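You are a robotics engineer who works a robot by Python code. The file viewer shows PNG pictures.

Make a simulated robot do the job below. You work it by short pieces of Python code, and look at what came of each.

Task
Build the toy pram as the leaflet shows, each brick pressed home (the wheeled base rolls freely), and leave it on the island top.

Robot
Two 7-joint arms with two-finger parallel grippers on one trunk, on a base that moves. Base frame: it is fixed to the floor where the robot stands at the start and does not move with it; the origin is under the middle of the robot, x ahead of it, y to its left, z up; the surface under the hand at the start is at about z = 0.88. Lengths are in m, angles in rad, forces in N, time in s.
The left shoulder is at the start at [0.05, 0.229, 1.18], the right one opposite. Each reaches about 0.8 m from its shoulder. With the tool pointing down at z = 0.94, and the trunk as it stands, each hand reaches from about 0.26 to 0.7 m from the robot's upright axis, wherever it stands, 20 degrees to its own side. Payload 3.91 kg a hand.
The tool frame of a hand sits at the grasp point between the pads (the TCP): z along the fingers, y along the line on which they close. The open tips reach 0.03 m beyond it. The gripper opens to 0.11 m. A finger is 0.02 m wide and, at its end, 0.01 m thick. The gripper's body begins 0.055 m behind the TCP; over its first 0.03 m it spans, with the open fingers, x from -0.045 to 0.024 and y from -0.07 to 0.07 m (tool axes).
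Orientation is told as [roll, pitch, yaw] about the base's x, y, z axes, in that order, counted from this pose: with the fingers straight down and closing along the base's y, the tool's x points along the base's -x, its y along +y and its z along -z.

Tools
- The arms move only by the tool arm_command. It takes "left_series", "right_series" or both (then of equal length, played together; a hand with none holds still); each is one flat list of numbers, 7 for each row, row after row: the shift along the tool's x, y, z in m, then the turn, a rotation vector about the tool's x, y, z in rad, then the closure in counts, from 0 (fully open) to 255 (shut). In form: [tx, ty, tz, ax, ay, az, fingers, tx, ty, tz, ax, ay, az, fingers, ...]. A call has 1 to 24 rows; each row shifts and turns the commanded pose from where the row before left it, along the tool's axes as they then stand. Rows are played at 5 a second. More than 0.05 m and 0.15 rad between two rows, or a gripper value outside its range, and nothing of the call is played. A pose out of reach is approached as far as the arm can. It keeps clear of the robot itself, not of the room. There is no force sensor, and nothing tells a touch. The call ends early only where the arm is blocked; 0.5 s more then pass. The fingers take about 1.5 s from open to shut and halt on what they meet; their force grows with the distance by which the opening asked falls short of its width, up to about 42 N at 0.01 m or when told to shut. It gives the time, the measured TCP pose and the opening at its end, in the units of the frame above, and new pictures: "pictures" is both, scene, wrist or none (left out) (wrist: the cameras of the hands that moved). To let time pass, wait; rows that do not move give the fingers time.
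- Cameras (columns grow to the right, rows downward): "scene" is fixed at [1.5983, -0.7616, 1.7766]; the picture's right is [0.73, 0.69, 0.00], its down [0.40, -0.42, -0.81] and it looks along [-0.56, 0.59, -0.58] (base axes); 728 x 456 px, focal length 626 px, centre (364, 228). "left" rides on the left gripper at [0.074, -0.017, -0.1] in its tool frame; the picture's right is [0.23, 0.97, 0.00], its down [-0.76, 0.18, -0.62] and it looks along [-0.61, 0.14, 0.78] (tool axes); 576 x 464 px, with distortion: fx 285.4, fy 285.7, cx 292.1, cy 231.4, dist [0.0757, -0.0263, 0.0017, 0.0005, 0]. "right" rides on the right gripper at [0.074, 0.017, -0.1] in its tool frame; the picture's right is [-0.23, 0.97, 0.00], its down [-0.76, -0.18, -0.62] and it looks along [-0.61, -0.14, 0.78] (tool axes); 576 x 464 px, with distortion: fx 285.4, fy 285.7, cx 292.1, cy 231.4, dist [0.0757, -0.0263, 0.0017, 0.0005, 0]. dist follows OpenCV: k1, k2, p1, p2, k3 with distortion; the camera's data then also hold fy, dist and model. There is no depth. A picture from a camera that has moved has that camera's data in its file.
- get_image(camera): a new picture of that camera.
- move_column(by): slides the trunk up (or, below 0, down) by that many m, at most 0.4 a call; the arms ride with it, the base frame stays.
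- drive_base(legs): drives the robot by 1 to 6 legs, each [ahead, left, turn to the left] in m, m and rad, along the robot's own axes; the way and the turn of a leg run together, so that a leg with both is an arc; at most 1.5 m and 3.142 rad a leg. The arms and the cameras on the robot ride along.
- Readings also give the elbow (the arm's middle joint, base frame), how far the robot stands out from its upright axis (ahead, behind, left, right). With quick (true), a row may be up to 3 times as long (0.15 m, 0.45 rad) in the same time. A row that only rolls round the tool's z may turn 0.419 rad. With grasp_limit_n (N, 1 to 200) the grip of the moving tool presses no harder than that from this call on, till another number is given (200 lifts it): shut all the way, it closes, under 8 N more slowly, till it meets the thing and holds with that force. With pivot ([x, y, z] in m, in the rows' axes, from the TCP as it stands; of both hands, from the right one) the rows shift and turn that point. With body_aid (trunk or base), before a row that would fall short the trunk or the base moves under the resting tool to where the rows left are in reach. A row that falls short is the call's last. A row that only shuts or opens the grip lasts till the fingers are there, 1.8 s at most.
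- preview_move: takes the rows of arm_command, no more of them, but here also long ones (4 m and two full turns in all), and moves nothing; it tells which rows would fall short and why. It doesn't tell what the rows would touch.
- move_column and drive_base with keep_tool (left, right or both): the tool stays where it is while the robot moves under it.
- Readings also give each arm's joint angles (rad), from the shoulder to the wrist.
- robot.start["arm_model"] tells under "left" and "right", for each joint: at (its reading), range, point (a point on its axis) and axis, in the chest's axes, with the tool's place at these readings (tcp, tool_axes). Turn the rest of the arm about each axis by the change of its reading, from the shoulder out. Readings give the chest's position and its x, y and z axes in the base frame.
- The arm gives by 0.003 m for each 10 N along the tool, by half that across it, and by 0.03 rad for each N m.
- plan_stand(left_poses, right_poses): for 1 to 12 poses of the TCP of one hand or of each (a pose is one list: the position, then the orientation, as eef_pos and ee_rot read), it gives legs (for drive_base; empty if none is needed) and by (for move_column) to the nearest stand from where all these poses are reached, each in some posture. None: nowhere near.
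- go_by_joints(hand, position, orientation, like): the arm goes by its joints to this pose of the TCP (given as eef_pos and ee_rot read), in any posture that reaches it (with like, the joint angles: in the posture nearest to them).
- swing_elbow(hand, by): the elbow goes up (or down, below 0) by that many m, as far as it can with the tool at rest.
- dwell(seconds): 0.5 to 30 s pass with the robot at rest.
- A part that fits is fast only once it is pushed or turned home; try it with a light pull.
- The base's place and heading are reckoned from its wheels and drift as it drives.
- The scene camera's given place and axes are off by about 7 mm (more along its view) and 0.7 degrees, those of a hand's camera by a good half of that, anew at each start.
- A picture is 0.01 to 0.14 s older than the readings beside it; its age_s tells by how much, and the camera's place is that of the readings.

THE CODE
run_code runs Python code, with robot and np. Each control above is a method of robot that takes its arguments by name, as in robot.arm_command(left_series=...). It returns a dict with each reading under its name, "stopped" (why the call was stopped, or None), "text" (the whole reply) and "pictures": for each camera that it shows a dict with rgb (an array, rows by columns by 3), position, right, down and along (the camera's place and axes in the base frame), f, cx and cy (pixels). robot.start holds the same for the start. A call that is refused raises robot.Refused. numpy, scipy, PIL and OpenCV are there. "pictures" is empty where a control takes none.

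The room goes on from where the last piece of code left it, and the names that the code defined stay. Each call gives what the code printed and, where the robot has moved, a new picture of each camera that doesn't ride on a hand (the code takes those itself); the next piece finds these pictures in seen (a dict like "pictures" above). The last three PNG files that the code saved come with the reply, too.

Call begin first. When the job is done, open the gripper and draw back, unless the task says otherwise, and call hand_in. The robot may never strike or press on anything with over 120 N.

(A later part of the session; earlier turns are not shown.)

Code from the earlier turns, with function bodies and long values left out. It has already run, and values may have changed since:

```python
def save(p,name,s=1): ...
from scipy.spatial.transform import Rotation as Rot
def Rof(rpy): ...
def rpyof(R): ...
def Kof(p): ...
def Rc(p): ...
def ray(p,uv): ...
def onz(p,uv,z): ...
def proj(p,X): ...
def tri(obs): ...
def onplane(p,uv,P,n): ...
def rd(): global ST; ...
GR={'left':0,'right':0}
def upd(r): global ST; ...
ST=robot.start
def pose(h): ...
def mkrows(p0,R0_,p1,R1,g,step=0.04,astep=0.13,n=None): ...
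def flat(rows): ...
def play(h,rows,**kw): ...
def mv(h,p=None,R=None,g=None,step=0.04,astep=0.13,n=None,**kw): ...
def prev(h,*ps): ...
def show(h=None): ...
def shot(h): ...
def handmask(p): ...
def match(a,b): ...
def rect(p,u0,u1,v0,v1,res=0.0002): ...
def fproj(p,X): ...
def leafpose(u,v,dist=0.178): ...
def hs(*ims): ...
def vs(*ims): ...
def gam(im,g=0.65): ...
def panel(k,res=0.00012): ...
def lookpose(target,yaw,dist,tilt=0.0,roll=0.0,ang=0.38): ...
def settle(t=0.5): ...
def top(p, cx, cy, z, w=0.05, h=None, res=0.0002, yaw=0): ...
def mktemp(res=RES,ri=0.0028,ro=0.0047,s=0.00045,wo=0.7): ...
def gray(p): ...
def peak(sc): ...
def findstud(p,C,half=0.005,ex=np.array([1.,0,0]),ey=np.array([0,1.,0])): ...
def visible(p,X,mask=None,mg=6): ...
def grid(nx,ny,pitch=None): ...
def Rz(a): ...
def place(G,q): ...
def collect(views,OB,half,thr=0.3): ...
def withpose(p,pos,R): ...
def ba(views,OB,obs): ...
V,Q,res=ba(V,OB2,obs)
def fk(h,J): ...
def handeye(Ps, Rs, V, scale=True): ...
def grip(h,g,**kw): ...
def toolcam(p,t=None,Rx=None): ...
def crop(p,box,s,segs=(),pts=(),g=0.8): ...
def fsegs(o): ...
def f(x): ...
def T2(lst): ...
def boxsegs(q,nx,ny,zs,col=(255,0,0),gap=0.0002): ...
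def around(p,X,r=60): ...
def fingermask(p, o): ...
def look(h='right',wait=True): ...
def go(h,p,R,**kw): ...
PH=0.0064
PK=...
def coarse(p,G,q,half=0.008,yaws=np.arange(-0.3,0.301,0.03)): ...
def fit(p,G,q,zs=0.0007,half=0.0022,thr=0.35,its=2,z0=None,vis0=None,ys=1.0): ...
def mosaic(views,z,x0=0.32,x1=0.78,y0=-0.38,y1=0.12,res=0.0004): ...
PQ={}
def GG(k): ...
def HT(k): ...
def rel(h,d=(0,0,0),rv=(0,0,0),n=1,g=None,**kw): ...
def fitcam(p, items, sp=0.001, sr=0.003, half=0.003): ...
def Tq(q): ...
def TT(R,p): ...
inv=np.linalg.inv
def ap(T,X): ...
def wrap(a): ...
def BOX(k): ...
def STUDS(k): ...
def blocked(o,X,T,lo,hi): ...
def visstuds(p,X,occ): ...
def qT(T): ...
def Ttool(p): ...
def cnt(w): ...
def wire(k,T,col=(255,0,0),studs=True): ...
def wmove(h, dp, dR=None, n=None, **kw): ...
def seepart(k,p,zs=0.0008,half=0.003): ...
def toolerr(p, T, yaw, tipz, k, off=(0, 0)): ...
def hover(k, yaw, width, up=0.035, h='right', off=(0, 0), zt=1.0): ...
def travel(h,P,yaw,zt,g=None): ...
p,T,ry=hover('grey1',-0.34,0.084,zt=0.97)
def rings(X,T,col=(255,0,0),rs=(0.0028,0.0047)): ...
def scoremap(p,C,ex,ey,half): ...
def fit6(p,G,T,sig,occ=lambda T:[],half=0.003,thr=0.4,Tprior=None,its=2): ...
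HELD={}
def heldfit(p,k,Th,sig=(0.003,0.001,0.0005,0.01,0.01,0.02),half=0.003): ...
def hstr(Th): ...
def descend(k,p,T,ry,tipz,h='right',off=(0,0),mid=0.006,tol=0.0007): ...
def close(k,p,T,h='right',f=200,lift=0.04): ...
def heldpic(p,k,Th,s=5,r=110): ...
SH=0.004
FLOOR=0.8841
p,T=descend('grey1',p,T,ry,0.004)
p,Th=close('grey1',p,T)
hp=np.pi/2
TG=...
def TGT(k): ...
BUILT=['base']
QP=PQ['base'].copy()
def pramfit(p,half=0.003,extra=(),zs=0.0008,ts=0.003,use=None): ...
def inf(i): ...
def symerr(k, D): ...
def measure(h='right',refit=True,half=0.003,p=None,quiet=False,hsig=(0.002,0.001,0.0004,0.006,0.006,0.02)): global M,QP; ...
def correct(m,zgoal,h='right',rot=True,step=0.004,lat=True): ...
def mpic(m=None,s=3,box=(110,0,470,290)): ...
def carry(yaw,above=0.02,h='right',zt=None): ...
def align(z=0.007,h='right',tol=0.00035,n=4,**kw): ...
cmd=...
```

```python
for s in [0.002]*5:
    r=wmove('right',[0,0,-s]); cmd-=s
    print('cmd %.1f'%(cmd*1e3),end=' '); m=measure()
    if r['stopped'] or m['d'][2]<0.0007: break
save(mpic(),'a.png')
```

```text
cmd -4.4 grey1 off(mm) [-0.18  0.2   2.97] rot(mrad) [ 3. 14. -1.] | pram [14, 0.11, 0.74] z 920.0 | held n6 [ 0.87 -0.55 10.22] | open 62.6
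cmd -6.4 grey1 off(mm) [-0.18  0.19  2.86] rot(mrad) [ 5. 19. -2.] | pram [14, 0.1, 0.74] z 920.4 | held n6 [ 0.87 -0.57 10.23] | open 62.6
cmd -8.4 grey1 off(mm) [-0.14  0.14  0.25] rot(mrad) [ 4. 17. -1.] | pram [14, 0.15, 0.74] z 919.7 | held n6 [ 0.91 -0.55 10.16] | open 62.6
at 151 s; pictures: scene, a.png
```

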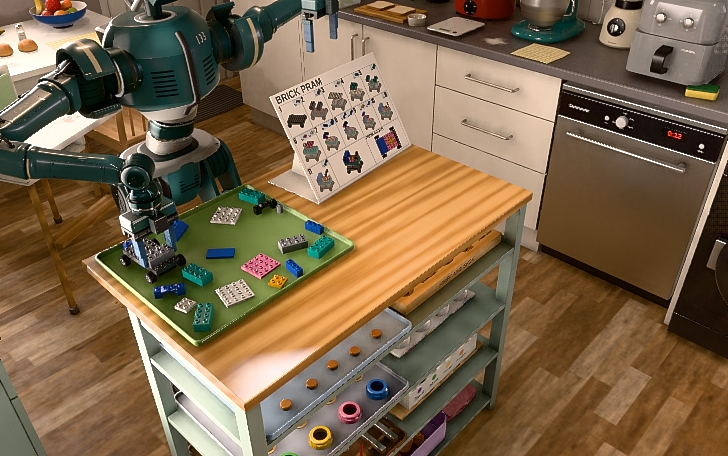

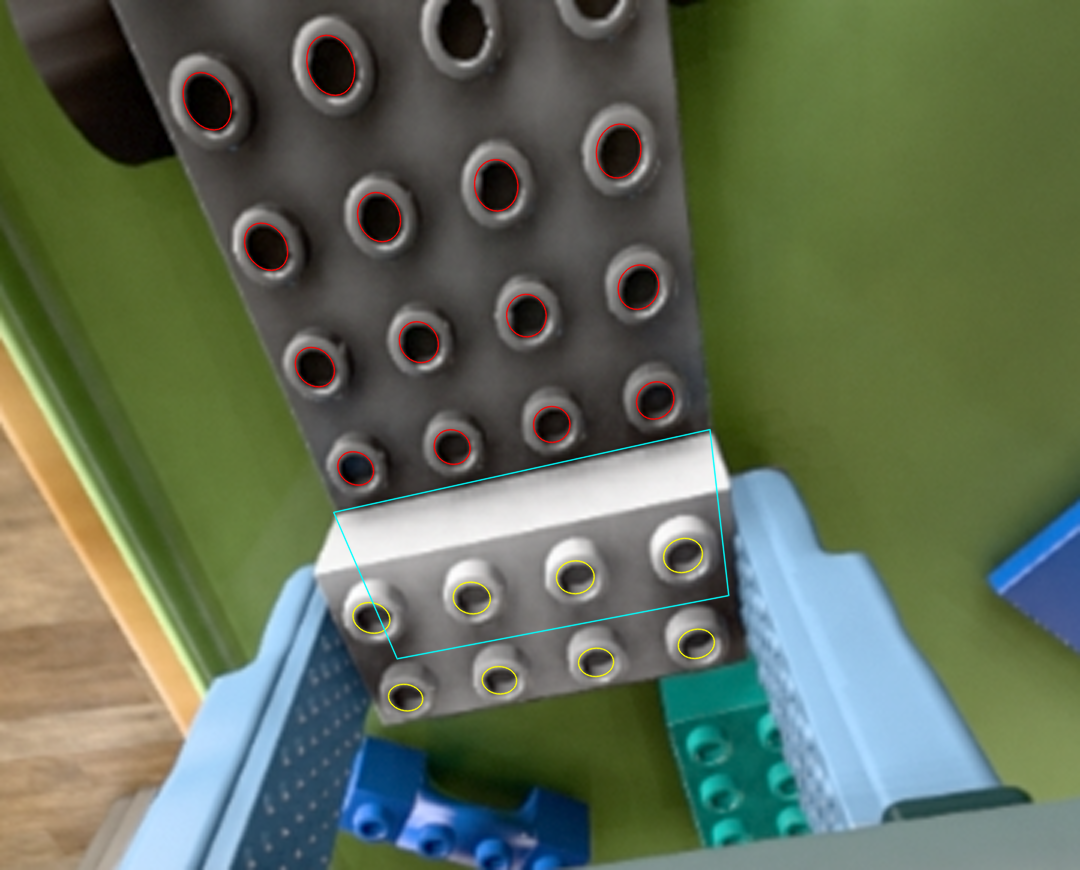

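```python
wmove('right',[0,0,-0.002]); cmd-=0.002; measure()
wmove('right',[0,0,-cmd],step=0.004); cmd=0; measure()
wmove('right',[0,0,0.003]); measure(); print(M['p']['tcp'])
wmove('right',[0,0,-0.003]); measure(); print(M['p']['tcp'])
def release(h='right',extra=0.014,up=0.035):
    k,Th=HELD[h]; w=ST[h+'_opening']
    grip(h,cnt(w+extra)); wmove(h,[0,0,0.01],step=0.005); wmove(h,[0,0,up-0.01]); HELD.pop(h)
def check(k,p=None,h='right'):
    # pose of part k against the rest of the pram
    global QP
    p=p or look(h); rest=[b for b in BUILT if b!=k]
    Tp,i=pramfit(p,0.005,use=rest)
    if i['n']>=3: QP[[0,1,3]]=qT(Tp)[[0,1,3]]
    T,j=fit6(p,STUDS(k),Tp@TGT(k),[0.003,0.003,0.003,0.02,0.02,0.03],lambda T:[(Tp@TGT(b),)+BOX(b) for b in rest])
    D=inv(Tp)@T; print('check',k,((D[:3,3]-TGT(k)[:3,3])*1e3).round(2),(Rot.from_matrix(D[:3,:3]@TGT(k)[:3,:3].T).as_rotvec()*1e3).round(0),inf(j),'pram',inf(i),qT(Tp))
    return p,Tp
release(); BUILT.append('grey1'); p,Tp=check('grey1')
save(crop(p,(110,0,470,290),3,wire('grey1',Tp@TGT('grey1'))),'a.png')
```

```text
grey1 off(mm) [-0.16  0.15  0.27] rot(mrad) [ 4. 17. -1.] | pram [14, 0.16, 0.74] z 920.1 | held n6 [ 0.89 -0.56 10.17] | open 62.6
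grey1 off(mm) [-0.15  0.14  0.09] rot(mrad) [-0.  9. -1.] | pram [14, 0.12, 0.74] z 920.9 | held n6 [ 0.86 -0.54 10.18] | open 62.6
grey1 off(mm) [-0.09  0.11  0.21] rot(mrad) [-3.  9. -1.] | pram [14, 0.12, 0.74] z 922.8 | held n6 [ 0.92 -0.54 10.13] | open 62.6
[ 0.4934 -0.2658  0.9523]
grey1 off(mm) [-0.14  0.15  0.17] rot(mrad) [-0.  9. -0.] | pram [14, 0.14, 0.74] z 919.4 | held n6 [ 0.91 -0.53 10.14] | open 62.6
[ 0.4941 -0.2656  0.949 ]
check grey1 [0.2  0.07 0.46] [ 2.  9. -3.] {'n': 8, 'rms': 0.07, 's': 0.72} pram {'n': 13, 'rms': 0.1, 's': 0.77} [ 0.4607 -0.2683  0.9208 -3.0727]
at 159 s; pictures: scene, a.png
```

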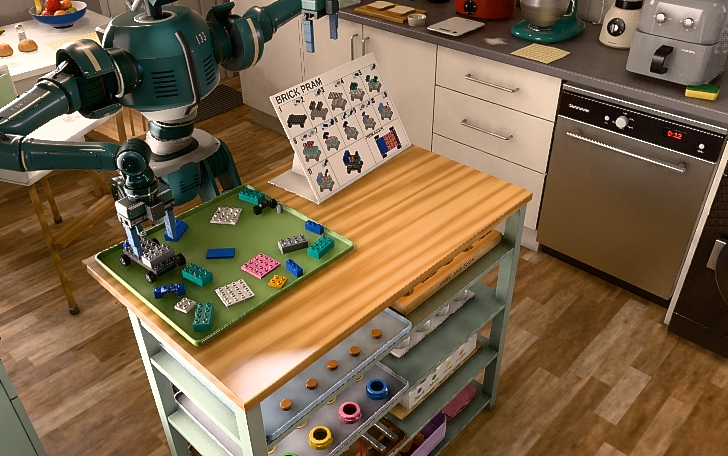

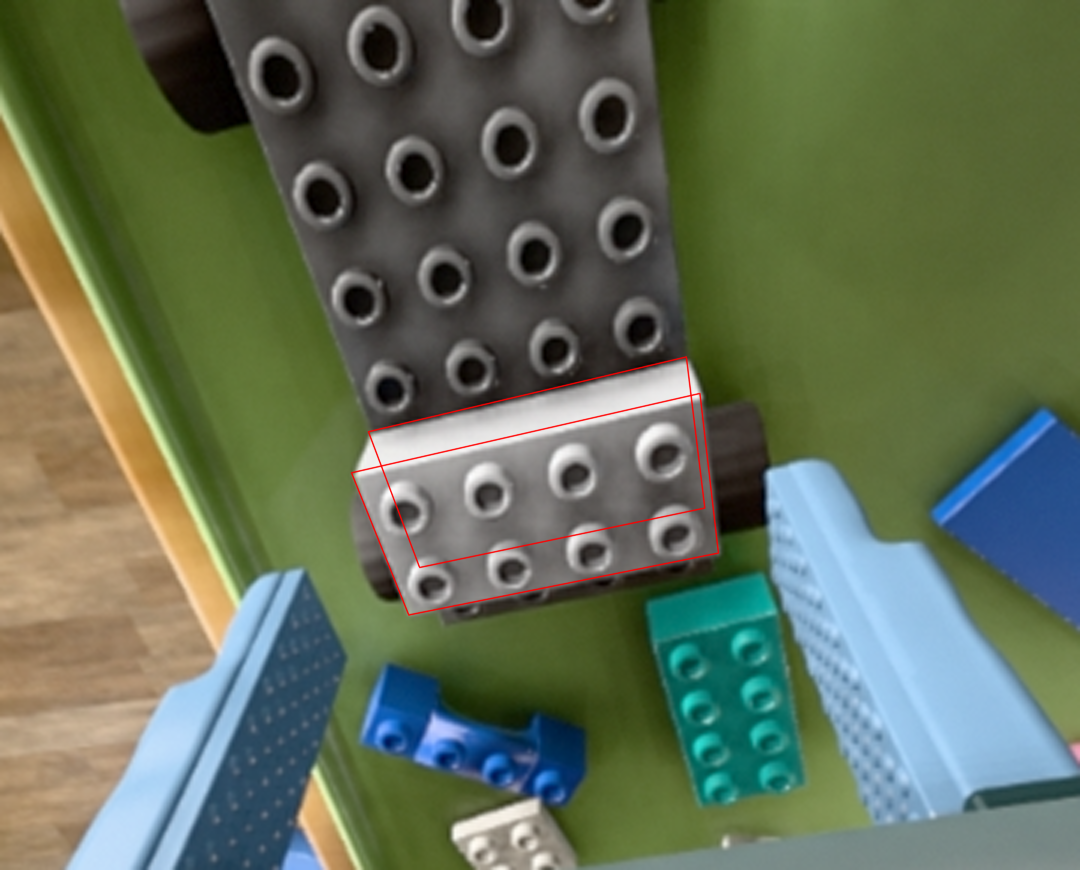

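```python
PRIOR={}
def heldfit(p,k,Th,sig=(0.003,0.001,0.0005,0.01,0.01,0.02),half=0.003,prior=None):
    Tt=Ttool(p)
    T,i=fit6(p,STUDS(k),Tt@Th,sig if len(GG(k))>1 else (sig[0],sig[1],sig[2],1e-3,1e-3,1e-3),half=half,Tprior=Tt@(Th if prior is None else prior))
    return inv(Tt)@T,i
def close(k,p,T,h='right',f=200,lift=0.04):
    Th=inv(Ttool(p))@T
    grip(h,255,grasp_limit_n=f); p1=look(h)
    # the jaws centre and square the part: start the fit from there
    Tc=Th.copy(); Tc[1,3]=-0.0004
    if PK[k]!='rnd':
        a=np.arctan2(Th[1,0],Th[0,0]); Tc[:3,:3]=Rz(np.round(a/hp)*hp-a)@Th[:3,:3]
    if k=='slope': Tc[1,3]=-0.0004 if abs(Tc[1,0])>0.7 else Th[1,3]
    sg=(0.002,0.002,0.0005,0.005,0.005,0.02)
    Th1,i=heldfit(p1,k,Tc,sg); print('before',hstr(Th)); print('closed',hstr(Th1),inf(i),p1['open'])
    wmove(h,[0,0,0.006],step=0.003); wmove(h,[0,0,lift-0.006]); p2=look(h)
    Th2,i=heldfit(p2,k,Th1,sg,prior=Tc); print('lifted',hstr(Th2),inf(i),'opening',p2['open'])
    HELD[h]=(k,Th2); PRIOR[h]=Th2
    return p2,Th2
def correct(m,zgoal,h='right',rot=True,step=0.004,lat=True,gain=1.0):
    Rp=m['Tp'][:3,:3]; rv=m['rv'].copy()
    rv[:2]*=0.7*(np.abs(rv[:2])>0.011); rv[2]*=(abs(rv[2])>0.005)
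    dR=-Rp@rv if rot else np.zeros(3)
    d=np.array([0,0,zgoal])-m['d']; d[:2]*=gain*lat
    arm=m['p']['tcp']-ap(m['Tw'],m['b'])
    return wmove(h,Rp@d+(Rot.from_rotvec(dR).apply(arm)-arm),dR,step=step)
def align(z=0.007,h='right',tol=0.0004,n=5,**kw):
    for it in range(n+1):
        m=measure(h,half=0.005 if it==0 else 0.003,**kw)
        if m['i']['n']<2: print('too few pram studs'); return False
        if np.hypot(*m['d'][:2])<tol and abs(m['d'][2]-z)<0.0012 and abs(m['rv'][2])<0.007 and np.abs(m['rv'][:2]).max()<0.015: return True
        if it<n: correct(m,z,h,gain=1.0 if it==0 else 0.8)
    return False
CMD=0
def press(h='right',over=0.016,step=0.002,lat=0.0009,extra=0.002,**kw):
    # down from the hover; CMD is the commanded height above home
    global CMD
    CMD=M['d'][2]
    def dn(s):
        global CMD
        r=wmove(h,[0,0,-s],step=0.002); CMD-=s; print('cmd %.1f'%(CMD*1e3),end=' '); return r,measure(h,**kw)
    r,m=dn(CMD-0.0025)
    if np.hypot(*m['d'][:2])>lat: print('off at touch'); return False
    while m['d'][2]-CMD<over:
        r,m=dn(step)
        if r['stopped'] or m['i']['n']<2 or np.hypot(*m['d'][:2])>0.0015 or np.abs(m['rv']).max()>0.05: print('halt'); return False
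        if m['d'][2]<0.0009 and CMD<-0.001:
            if extra: dn(extra)
            return True
    print('not home'); return False
def unload(h='right',to=0.0,**kw):
    global CMD
    wmove(h,[0,0,to-CMD],step=0.004); CMD=to; print('unloaded',end=' '); return measure(h,**kw)
def pulltest(h='right',**kw):
    z0=M['d'][2]
    wmove(h,[0,0,0.003],step=0.002); print('pull',end=' '); m=measure(h,**kw); ok=m['d'][2]-z0<0.0007
    wmove(h,[0,0,-0.003],step=0.002); print('back',end=' '); measure(h,**kw); print('FAST' if ok else 'LOOSE'); return ok
def finish(h='right',**kw):
    k=HELD[h][0]; release(h,**kw); BUILT.append(k); p,Tp=check(k); save(crop(p,(110,0,470,290),3,wire(k,Tp@TGT(k))),'b.png')
def pick(k,yaw,width,tipz,zt=1.0,off=(0,0),f=200):
    p,T,ry=hover(k,yaw,width,zt=zt,off=off)
    p,T=descend(k,p,T,ry,tipz,off=off)
    p,Th=close(k,p,T,f=f); save(heldpic(p,k,Th,4),'a.png')
pick('grey2',-0.4,0.082,0.004)
carry(-3.07,zt=1.0); print(align(0.0065)); save(mpic(),'b.png'); show('right')
```

```text
hover grey2 {'n': 8, 'rms': 0.08, 's': 0.7} err [ 1.0026  1.3217 -0.8635] [-1.755   1.7268 -1.3633]
mid {'n': 8, 'rms': 0.11, 's': 0.69} [ 0.3824 -0.5066 -5.3758] [-1.9372  0.8584 -0.7009]
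low {'n': 8, 'rms': 0.11, 's': 0.7} [-1.1022 -0.2415 -0.1272] [ 4.5002 -5.3429  7.1431]
low {'n': 8, 'rms': 0.11, 's': 0.7} [-0.1794  0.7505 -0.0581] [-2.4456  2.3079 -2.0554]
low {'n': 8, 'rms': 0.09, 's': 0.7} [ 0.6447 -0.1531 -0.0726] [-1.0347  2.8532 -1.4106]
before pos [-0.63  0.09 10.87] turn(z,y,x) [1.5722 0.0022 0.0021]
closed pos [-0.47 -0.38 10.74] turn(z,y,x) [1.5735 0.0004 0.0016] {'n': 6, 'rms': 0.08, 's': 0.71} 0.0626
lifted pos [-0.47 -0.34 10.72] turn(z,y,x) [1.5738 0.0001 0.0017] {'n': 6, 'rms': 0.08, 's': 0.7} opening 0.0626
grey2 off(mm) [ 1.91 -0.54 22.35] rot(mrad) [ 1. -8.  1.] | pram [9, 0.1, 0.72] z 920.3 | held n7 [-1.    0.28 11.02] | open 62.6
grey2 off(mm) [ 0.64 -0.46  5.62] rot(mrad) [ -0. -11.   1.] | pram [10, 0.13, 0.69] z 920.2 | held n7 [-0.99  0.29 10.98] | open 62.6
grey2 off(mm) [-0.08  0.14  6.23] rot(mrad) [1. 0. 1.] | pram [10, 0.14, 0.7] z 919.3 | held n7 [-0.99  0.29 10.99] | open 62.6
True
right [0.4289, -0.2713, 0.9564] [-0.002, 0.005, -3.069] open 0.0626 J [1.18, 1.365, -1.464, 2.292, -1.819, 1.415, 0.871] elb [0.2371, -0.4976, 1.1977]
t 179.3 chest [0.1103, 0.0299, 1.2269] base [0.1118, 0.0305, 0.004]
at 179 s; pictures: scene, a.png, b.png
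```

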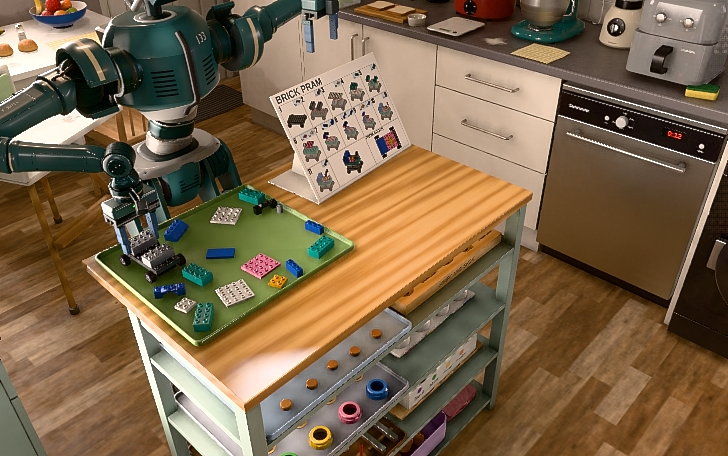

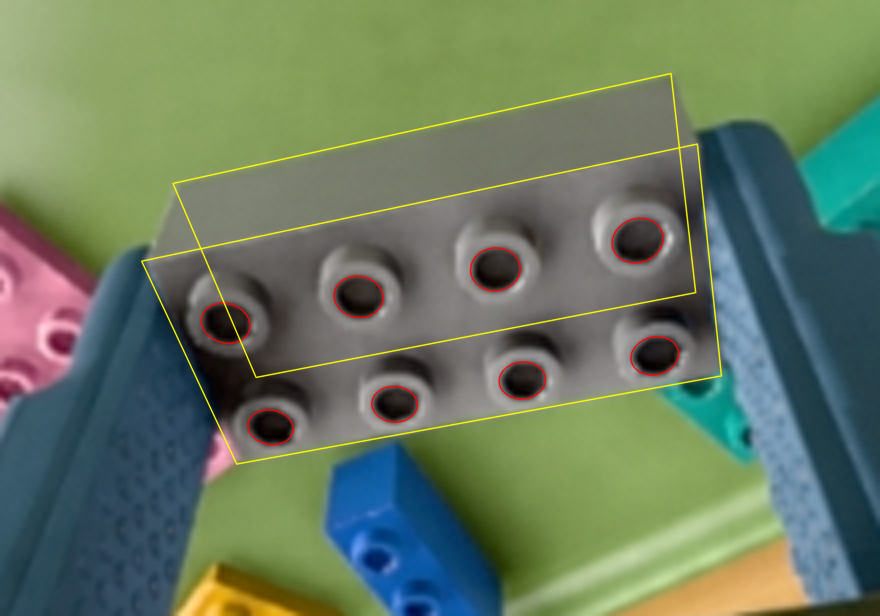

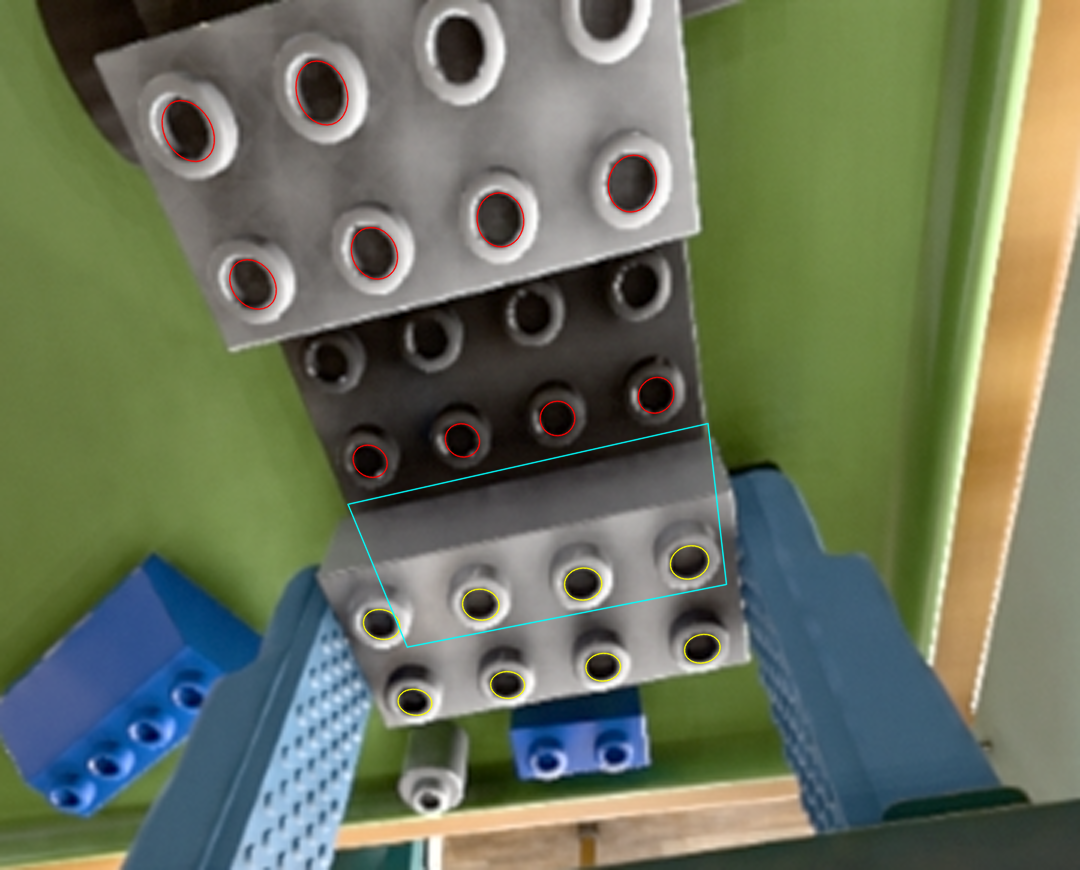

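```python
ok=press(); unload()
if ok and pulltest(): finish()
else: save(mpic(),'b.png')
```

```text
cmd 2.5 grey2 off(mm) [ 0.26 -0.1   3.76] rot(mrad) [2. 1. 1.] | pram [10, 0.15, 0.7] z 919.8 | held n7 [-0.99  0.29 10.97] | open 62.6
cmd 0.5 grey2 off(mm) [ 0.27 -0.1   3.63] rot(mrad) [4. 2. 1.] | pram [10, 0.17, 0.7] z 919.7 | held n7 [-0.99  0.3  10.97] | open 62.6
cmd -1.5 grey2 off(mm) [ 0.27 -0.08  3.45] rot(mrad) [3. 3. 1.] | pram [10, 0.15, 0.7] z 919.9 | held n7 [-1.    0.29 10.98] | open 62.6
cmd -3.5 grey2 off(mm) [ 0.27 -0.06  3.32] rot(mrad) [4. 5. 2.] | pram [10, 0.15, 0.69] z 920.2 | held n7 [-1.    0.29 10.99] | open 62.6
cmd -5.5 grey2 off(mm) [ 0.29 -0.07  3.01] rot(mrad) [6. 7. 1.] | pram [10, 0.15, 0.69] z 919.7 | held n7 [-0.99  0.3  10.98] | open 62.6
cmd -7.5 grey2 off(mm) [ 0.26 -0.01  0.51] rot(mrad) [6. 6. 1.] | pram [10, 0.11, 0.7] z 920.5 | held n7 [-0.99  0.29 10.94] | open 62.6
cmd -9.5 grey2 off(mm) [0.23 0.01 0.49] rot(mrad) [5. 7. 2.] | pram [10, 0.11, 0.7] z 920.5 | held n7 [-0.96  0.3  10.91] | open 62.6
unloaded grey2 off(mm) [ 0.27 -0.01  0.46] rot(mrad) [4. 2. 1.] | pram [10, 0.1, 0.7] z 920.2 | held n7 [-0.96  0.29 10.92] | open 62.6
pull grey2 off(mm) [ 0.27 -0.    0.58] rot(mrad) [4. 2. 2.] | pram [10, 0.13, 0.71] z 922.3 | held n7 [-0.97  0.29 10.93] | open 62.6
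back grey2 off(mm) [ 0.29 -0.03  0.43] rot(mrad) [3. 2. 1.] | pram [10, 0.11, 0.7] z 920.0 | held n7 [-0.97  0.29 10.92] | open 62.6
FAST
check grey2 [ 0.2  -0.08  0.6 ] [  5. -10.   3.] {'n': 8, 'rms': 0.07, 's': 0.68} pram {'n': 10, 'rms': 0.1, 's': 0.72} [ 0.4617 -0.2685  0.9202 -3.0713]
at 193 s; pictures: scene, b.png
```

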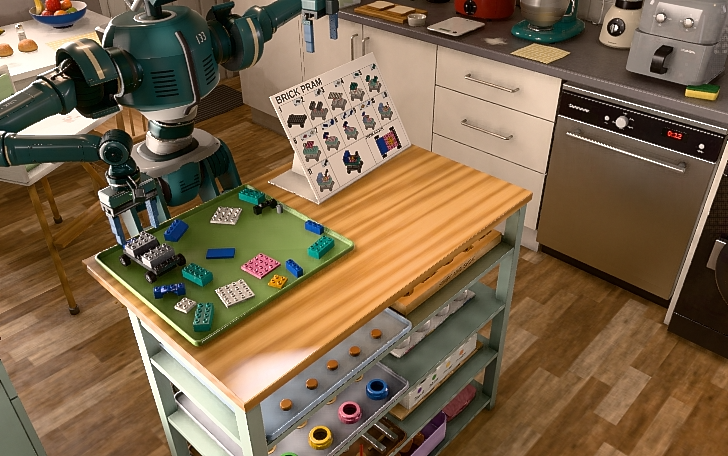

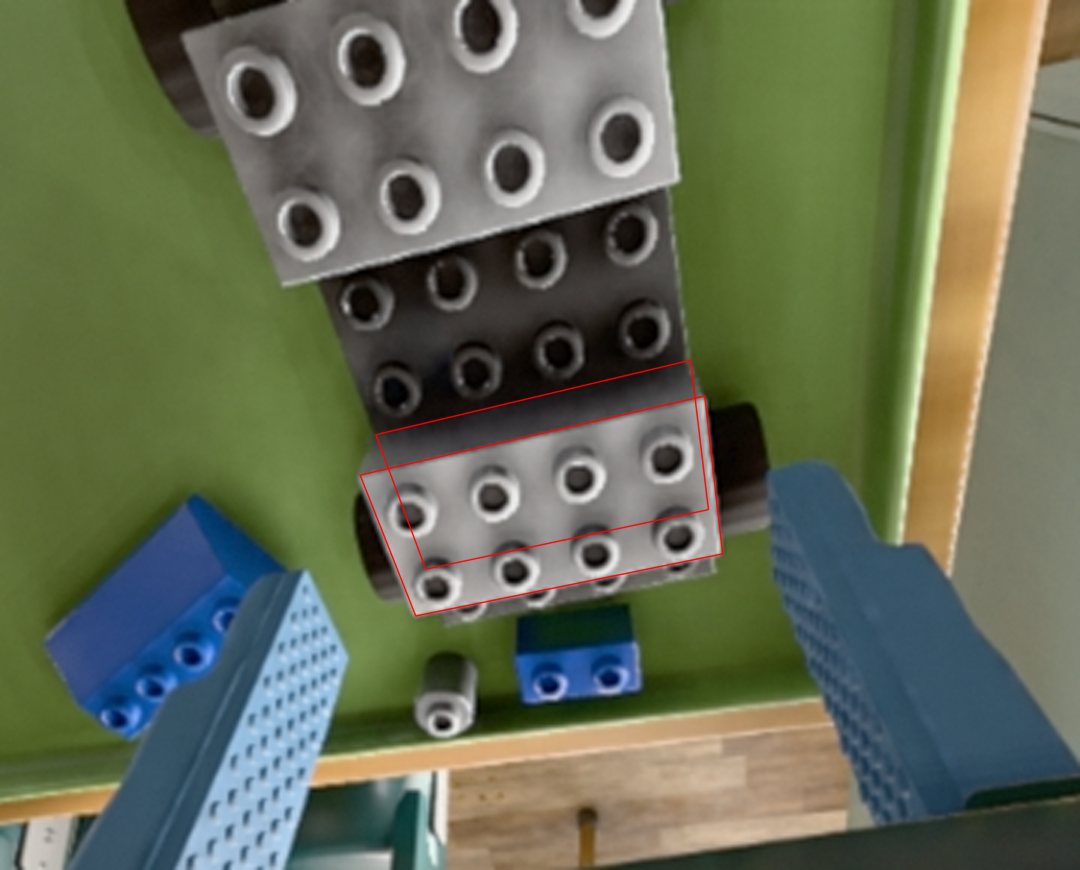

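```python
a=tri([(V[3],np.array([651,303])/2),(V[6],np.array([616,229])/2),(V[10],np.array([540,258])/2)]); b=tri([(V[6],np.array([532,175])/2),(V[10],np.array([502,335])/2),(V[3],np.array([703,220])/2)]); print(a,b)
ey=(b-a)[:2]/np.linalg.norm((b-a)[:2]); ex=np.array([ey[1],-ey[0]]); c=(a+b)[:2]/2+ex*0.032; PQ['tile']=np.array([c[0],c[1],FLOOR+PH+SH,np.arctan2(ex[1],ex[0])]); print(PQ['tile'])
def clear(k,yaw,width,off=(0,0)):
    q=PQ[k]; ry=wrap(np.round((yaw-q[3])/hp)*hp) if PK[k]!='rnd' else wrap(yaw-q[3]); ya=q[3]+ry
    c=place(np.array([[off[0],off[1],0]]),q)[0]
    F=place(np.array([[x,s*(width/2+t),0] for s in(1,-1) for x in np.linspace(-0.01,0.01,7) for t in np.linspace(0,0.0115,4)]),[c[0],c[1],0,ya])
    out={}
    for b in PQ:
        if b==k or (b in BUILT and b!='base'): continue
        lo,hi=BOX(b); qq=QP if b=='base' else PQ[b]
        if b=='base': lo=lo-[0,0.016,0];hi=hi+[0,0.016,0]
        X=ap(inv(Tq(qq)),F)[:,:2]; out[b]=np.linalg.norm(np.maximum(0,np.maximum(lo[:2]-X,X-hi[:2])),axis=1).min()
    print(k,'yaw %.2f'%(yaw+wrap(ya-yaw)),[(b,round(v*1e3,1)) for b,v in sorted(out.items(),key=lambda t:t[1])[:2]],'x %.3f..%.3f y %.3f..%.3f'%(F[:,0].min(),F[:,0].max(),F[:,1].min(),F[:,1].max()))
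clear('white1',-0.96,0.08);clear('white1',0.6,0.08);clear('white2',-0.24,0.08);clear('white2',-1.8,0.08)
pick('white1',-0.96,0.080,0.0012)
carry(0.07,zt=1.0); print(align(0.0065)); save(mpic(),'b.png'); show('right')
```

```text
[ 0.5337 -0.1729  0.8885] [ 0.5111 -0.1522  0.8885]
[ 0.544  -0.139   0.8945  0.8275]
white1 yaw -0.96 [('black', np.float64(19.6)), ('teal1', np.float64(53.7))] x 0.374..0.470 y -0.071..0.004
white1 yaw 0.61 [('teal1', np.float64(30.6)), ('black', np.float64(54.5))] x 0.384..0.459 y -0.081..0.015
white2 yaw -0.24 [('teal3', np.float64(10.9)), ('pink', np.float64(17.2))] x 0.662..0.706 y -0.257..-0.152
white2 yaw -1.81 [('teal2', np.float64(24.1)), ('pink', np.float64(42.6))] x 0.632..0.736 y -0.226..-0.182
hover white1 {'n': 16, 'rms': 0.08, 's': 0.72} err [-0.825  -0.4103 -1.7003] [-3.5444 -4.8128  1.509 ]
mid {'n': 16, 'rms': 0.09, 's': 0.71} [-0.3442 -0.041  -5.5216] [-4.8679 -4.4894  1.499 ]
low {'n': 16, 'rms': 0.12, 's': 0.71} [ 0.4785 -0.0834 -0.2443] [1.6381 1.8427 1.1042]
before pos [-0.29  0.33 21.05] turn(z,y,x) [1.5697 0.0024 0.0006]
closed pos [-0.14 -0.36 21.05] turn(z,y,x) [ 1.5729 -0.0009 -0.0014] {'n': 14, 'rms': 0.09, 's': 0.71} 0.0626
lifted pos [-0.06 -0.3  20.93] turn(z,y,x) [ 1.5731 -0.0004 -0.0005] {'n': 14, 'rms': 0.1, 's': 0.73} opening 0.0626
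white1 off(mm) [-1.37 -0.38 22.16] rot(mrad) [ 7. -6.  3.] | pram [9, 0.13, 0.64] z 920.4 | held n14 [ 0.34 -0.43 21.16] | open 62.6
white1 off(mm) [0.19 0.91 6.37] rot(mrad) [4. 2. 2.] | pram [6, 0.11, 0.7] z 919.6 | held n14 [ 0.37 -0.46 21.13] | open 62.6
white1 off(mm) [-0.7   0.25  6.3 ] rot(mrad) [4. 2. 2.] | pram [5, 0.1, 0.7] z 919.3 | held n14 [ 0.36 -0.45 21.13] | open 62.6
white1 off(mm) [0.8  0.2  6.42] rot(mrad) [3. 3. 2.] | pram [6, 0.09, 0.7] z 919.8 | held n14 [ 0.35 -0.46 21.16] | open 62.6
white1 off(mm) [-0.06 -0.53  7.54] rot(mrad) [3. 2. 2.] | pram [6, 0.09, 0.7] z 920.3 | held n14 [ 0.36 -0.44 21.06] | open 62.6
white1 off(mm) [-0.01 -0.5   6.49] rot(mrad) [3. 3. 2.] | pram [6, 0.11, 0.69] z 920.8 | held n14 [ 0.38 -0.44 21.09] | open 62.6
False
right [0.4908, -0.2661, 0.9743] [-0.002, -0.004, 0.076] open 0.0626 J [1.353, 1.21, -1.539, 2.082, -1.726, 1.457, -2.337] elb [0.2844, -0.4833, 1.2025]
t 213.2 chest [0.1097, 0.031, 1.227] base [0.1118, 0.0305, 0.004]
at 213 s; pictures: scene, a.png, b.png
```

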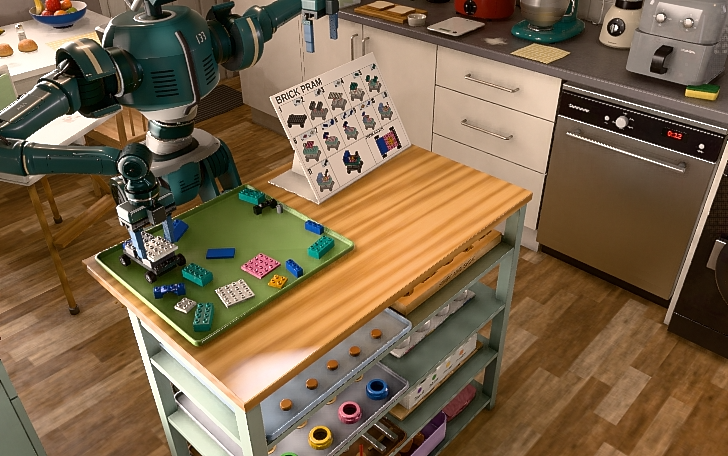

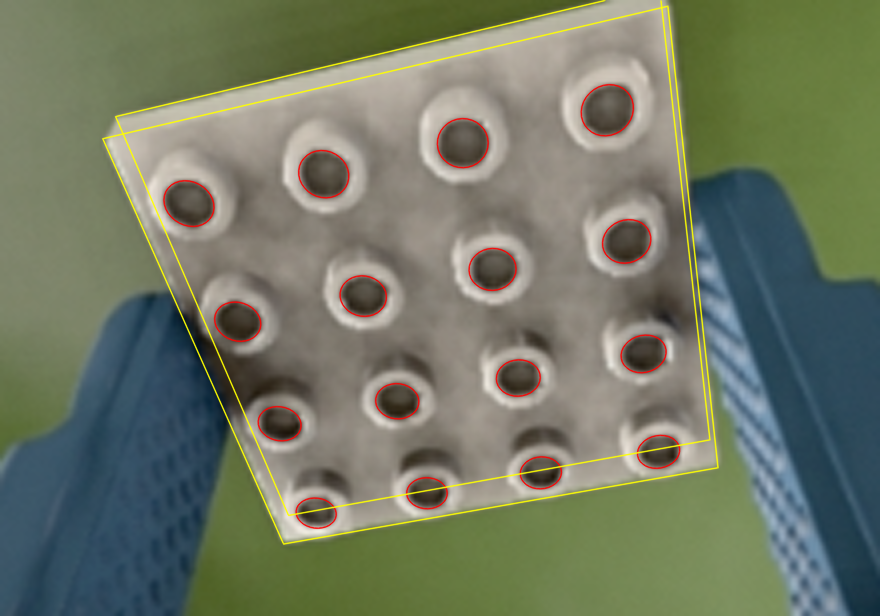

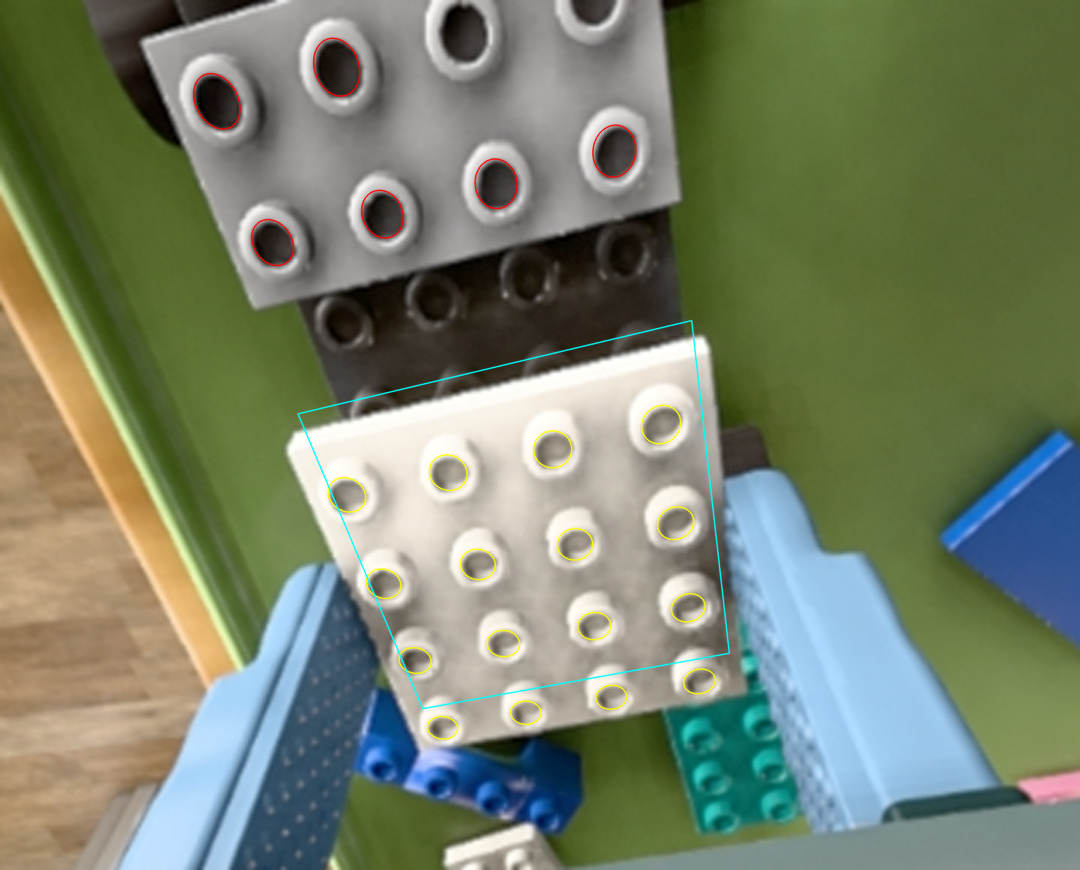

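```python
print(align(0.0055,n=3))
if np.hypot(*M['d'][:2])<0.0006:
    ok=press(); unload()
    if ok and pulltest(): finish()
    else: save(mpic(),'b.png')
```

```text
white1 off(mm) [-0.04 -0.59  6.57] rot(mrad) [4. 3. 2.] | pram [6, 0.13, 0.7] z 920.6 | held n14 [ 0.36 -0.46 21.14] | open 62.6
white1 off(mm) [0.78 0.12 5.34] rot(mrad) [4. 2. 2.] | pram [6, 0.09, 0.7] z 919.6 | held n14 [ 0.37 -0.45 21.07] | open 62.6
white1 off(mm) [-0.08 -0.55  5.45] rot(mrad) [5. 4. 1.] | pram [6, 0.12, 0.7] z 919.9 | held n14 [ 0.37 -0.45 21.12] | open 62.6
white1 off(mm) [0.79 0.15 5.4 ] rot(mrad) [4. 2. 2.] | pram [6, 0.09, 0.7] z 920.7 | held n14 [ 0.36 -0.44 21.09] | open 62.6
False
at 217 s; pictures: scene
```

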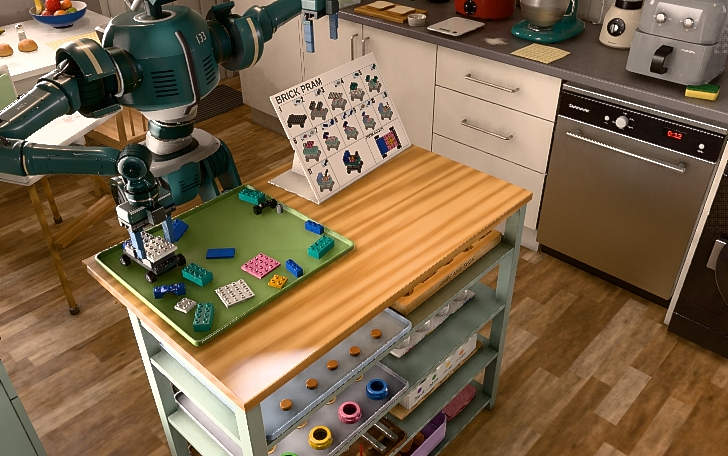

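```python
def approach(h,dp,dR=np.zeros(3),up=0.003,side=np.array([0.0015,0.0015,0])):
    R=pose(h)[1]; R1=Rot.from_rotvec(dR).as_matrix()@R; z=np.array([0,0,up]); g=GR[h]; O=np.zeros(3); still=[[0,0,0,0,0,0,g]]
    rows=mkrows(O,R,dp+side+z,R1,g,0.006,0.1)+still+mkrows(O,R1,-side,R1,g)+still+mkrows(O,R1,-z,R1,g,0.0016)
    return play(h,rows)
def correct(m,zgoal,h='right',rot=True,lat=True,gain=1.0,**kw):
    Rp=m['Tp'][:3,:3]; rv=m['rv'].copy()
    rv[:2]*=0.8*(np.abs(rv[:2])>0.009); rv[2]*=(abs(rv[2])>0.004)
    dR=-Rp@rv if rot else np.zeros(3)
    d=np.array([0,0,zgoal])-m['d']; d[:2]*=gain*lat
    arm=m['p']['tcp']-ap(m['Tw'],m['b'])
    return approach(h,Rp@d+(Rot.from_rotvec(dR).apply(arm)-arm),dR)
def align(z=0.006,h='right',tol=0.0003,n=5,**kw):
    for it in range(n+1):
        m=measure(h,half=0.005 if it==0 else 0.003,**kw)
        if m['i']['n']<2: print('too few pram studs'); return False
        if it>0 and np.hypot(*m['d'][:2])<tol and abs(m['d'][2]-z)<0.0012 and abs(m['rv'][2])<0.007 and np.abs(m['rv'][:2]).max()<0.015: return True
        if it<n: correct(m,z,h)
    return False
print(align(0.006,n=4))
if np.hypot(*M['d'][:2])<0.0005:
    ok=press(); unload()
    if ok and pulltest(): finish()
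    else: save(mpic(),'b.png')
```

```text
white1 off(mm) [0.68 0.08 5.39] rot(mrad) [4. 2. 2.] | pram [6, 0.1, 0.7] z 920.7 | held n13 [ 0.32 -0.43 21.06] | open 62.6
white1 off(mm) [-0.35  0.55  5.51] rot(mrad) [4. 2. 2.] | pram [6, 0.1, 0.7] z 919.7 | held n14 [ 0.37 -0.45 21.13] | open 62.6
white1 off(mm) [-0.82 -0.13  5.9 ] rot(mrad) [3. 3. 1.] | pram [5, 0.11, 0.7] z 919.6 | held n14 [ 0.36 -0.46 21.13] | open 62.6
white1 off(mm) [0.33 0.13 6.06] rot(mrad) [5. 2. 2.] | pram [6, 0.09, 0.7] z 920.0 | held n14 [ 0.36 -0.45 21.11] | open 62.6
white1 off(mm) [-0.05 -0.09  5.84] rot(mrad) [4. 2. 2.] | pram [6, 0.1, 0.7] z 920.0 | held n14 [ 0.35 -0.44 21.1 ] | open 62.6
True
cmd 2.5 white1 off(mm) [-0.18  0.19  3.79] rot(mrad) [ 3.  4. -3.] | pram [6, 0.11, 0.7] z 919.4 | held n14 [ 0.36 -0.44 21.09] | open 62.6
cmd 0.5 white1 off(mm) [-0.18  0.19  3.64] rot(mrad) [ 3.  4. -3.] | pram [6, 0.11, 0.7] z 919.4 | held n14 [ 0.37 -0.45 21.1 ] | open 62.6
cmd -1.5 white1 off(mm) [-0.19  0.24  3.26] rot(mrad) [ 5.  7. -4.] | pram [6, 0.1, 0.69] z 919.0 | held n14 [ 0.36 -0.45 21.1 ] | open 62.6
cmd -3.5 white1 off(mm) [-0.18  0.2   3.31] rot(mrad) [ 4. 10. -3.] | pram [6, 0.09, 0.7] z 919.6 | held n14 [ 0.35 -0.46 21.13] | open 62.6
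cmd -5.5 white1 off(mm) [-0.2   0.14  3.12] rot(mrad) [ 5. 14. -2.] | pram [6, 0.12, 0.69] z 920.1 | held n14 [ 0.35 -0.45 21.13] | open 62.6
cmd -7.5 white1 off(mm) [-0.2   0.18  0.68] rot(mrad) [ 6. 13. -3.] | pram [6, 0.1, 0.69] z 920.2 | held n14 [ 0.37 -0.45 21.09] | open 62.6
cmd -9.5 white1 off(mm) [-0.22  0.17  0.38] rot(mrad) [ 5. 15. -3.] | pram [6, 0.1, 0.69] z 920.0 | held n14 [ 0.35 -0.46 21.1 ] | open 62.6
unloaded white1 off(mm) [-0.22  0.16  0.  ] rot(mrad) [ 5.  6. -3.] | pram [6, 0.1, 0.69] z 920.2 | held n14 [ 0.34 -0.45 21.09] | open 62.6
pull white1 off(mm) [-0.17  0.1   0.37] rot(mrad) [ 3.  3. -4.] | pram [6, 0.13, 0.69] z 922.8 | held n14 [ 0.35 -0.43 21.  ] | open 62.6
back white1 off(mm) [-0.19  0.15  0.04] rot(mrad) [ 4.  3. -3.] | pram [6, 0.1, 0.69] z 921.0 | held n14 [ 0.35 -0.43 21.02] | open 62.6
FAST
check white1 [-0.05 -0.07 -0.08] [ 4.  6. -0.] {'n': 16, 'rms': 0.06, 's': 0.6} pram {'n': 10, 'rms': 0.14, 's': 0.68} [ 0.4613 -0.2683  0.9196 -3.0676]
at 239 s; pictures: scene, b.png
```

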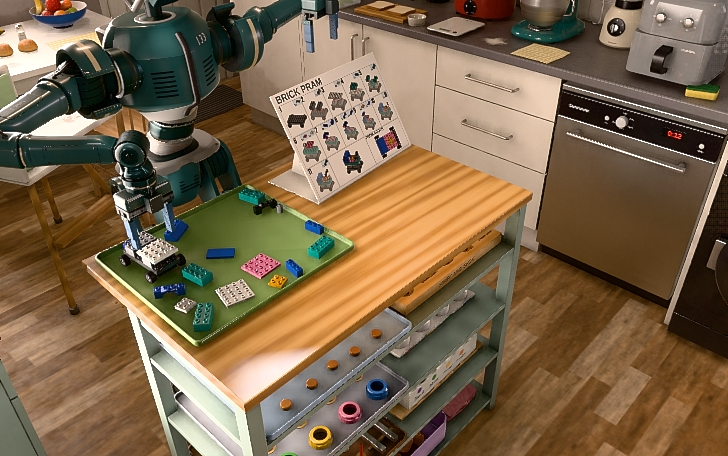

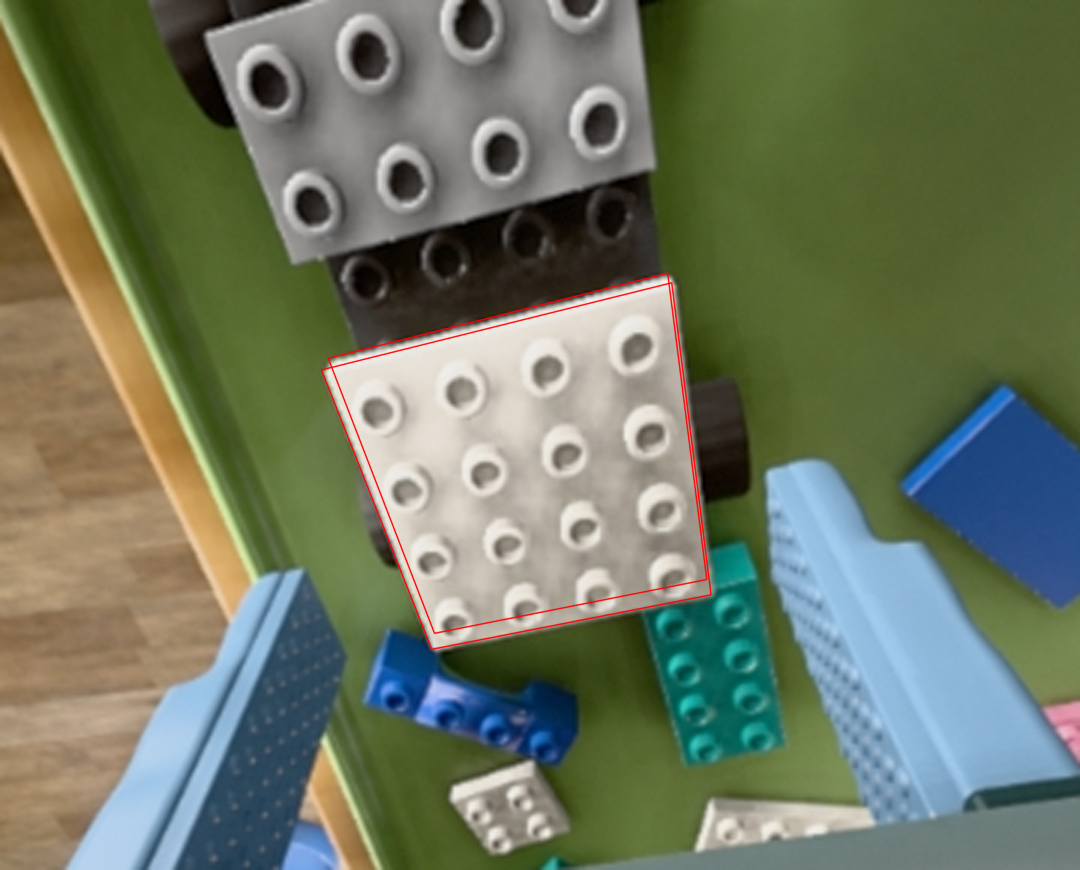

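```python
def correct(m,zgoal,h='right',rot=True,bias=(0,0),side=None,direct=False,up=0.003):
    Rp=m['Tp'][:3,:3]; rv=m['rv'].copy()
    rv[:2]*=0.8*(np.abs(rv[:2])>0.009); rv[2]*=(abs(rv[2])>0.004)
    dR=-Rp@rv if rot else np.zeros(3)
    d=np.array([bias[0],bias[1],zgoal])-m['d']
    arm=m['p']['tcp']-ap(m['Tw'],m['b']); dp=Rp@d+(Rot.from_rotvec(dR).apply(arm)-arm)
    if direct: return wmove(h,dp,dR,step=0.002)
    s=np.array([0.0015,0.0015,0]) if side is None else Rp@np.array([side[0],side[1],0])*0.0015
    return approach(h,dp,dR,up,s)
def align(z=0.006,h='right',tol=0.0003,n=5,bias=(0,0),side=None,up=0.003,**kw):
    for it in range(n+1):
        m=measure(h,half=0.005 if it==0 else 0.003,**kw)
        if m['i']['n']<2: print('too few pram studs'); return False
        if it>0 and np.hypot(*(m['d'][:2]-bias))<tol and abs(m['d'][2]-z)<0.0012 and abs(m['rv'][2])<0.007 and np.abs(m['rv'][:2]).max()<0.015: return True
        if it<n: correct(m,z,h,bias=bias,side=side,up=up)
    return False
pick('white2',-0.24,0.078,0.0012)
carry(-3.07,zt=1.0)
print(align(0.009,bias=(0.0012,0),side=(1,-1),tol=0.0005))
wmove('right',[0,0,0.0052-M['d'][2]],step=0.002); measure()
save(mpic(),'b.png')
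```

```text
hover white2 {'n': 16, 'rms': 0.11, 's': 0.66} err [ 0.9304  0.989  -1.0286] [-0.8582 -3.7211 -1.6613]
mid {'n': 16, 'rms': 0.16, 's': 0.66} [ 0.4272  0.2657 -5.9376] [ 1.6026 -3.6142  3.9342]
low {'n': 16, 'rms': 0.13, 's': 0.67} [-0.6724 -0.5623 -0.2328] [ 3.0115 -2.8543  3.8461]
before pos [ 0.47 -0.63 21.03] turn(z,y,x) [ 3.1378 -0.002  -0.0036]
closed pos [ 0.23 -0.34 21.23] turn(z,y,x) [ 3.1403 -0.0041  0.002 ] {'n': 14, 'rms': 0.12, 's': 0.67} 0.0624
lifted pos [ 0.16 -0.28 21.23] turn(z,y,x) [ 3.141  -0.002   0.0036] {'n': 14, 'rms': 0.12, 's': 0.65} opening 0.0624
white2 off(mm) [ 1.77 -1.34 21.03] rot(mrad) [-1. -8.  0.] | pram [9, 0.1, 0.66] z 919.6 | held n15 [-0.34  0.24 21.41] | open 62.4
white2 off(mm) [ 1.02 -0.18  8.78] rot(mrad) [-1. -9.  0.] | pram [10, 0.13, 0.66] z 919.6 | held n15 [-0.35  0.25 21.4 ] | open 62.4
True
white2 off(mm) [ 1.05 -0.16  6.08] rot(mrad) [-1. -9.  0.] | pram [10, 0.11, 0.67] z 919.9 | held n15 [-0.34  0.25 21.39] | open 62.4
at 258 s; pictures: scene, a.png, b.png
```

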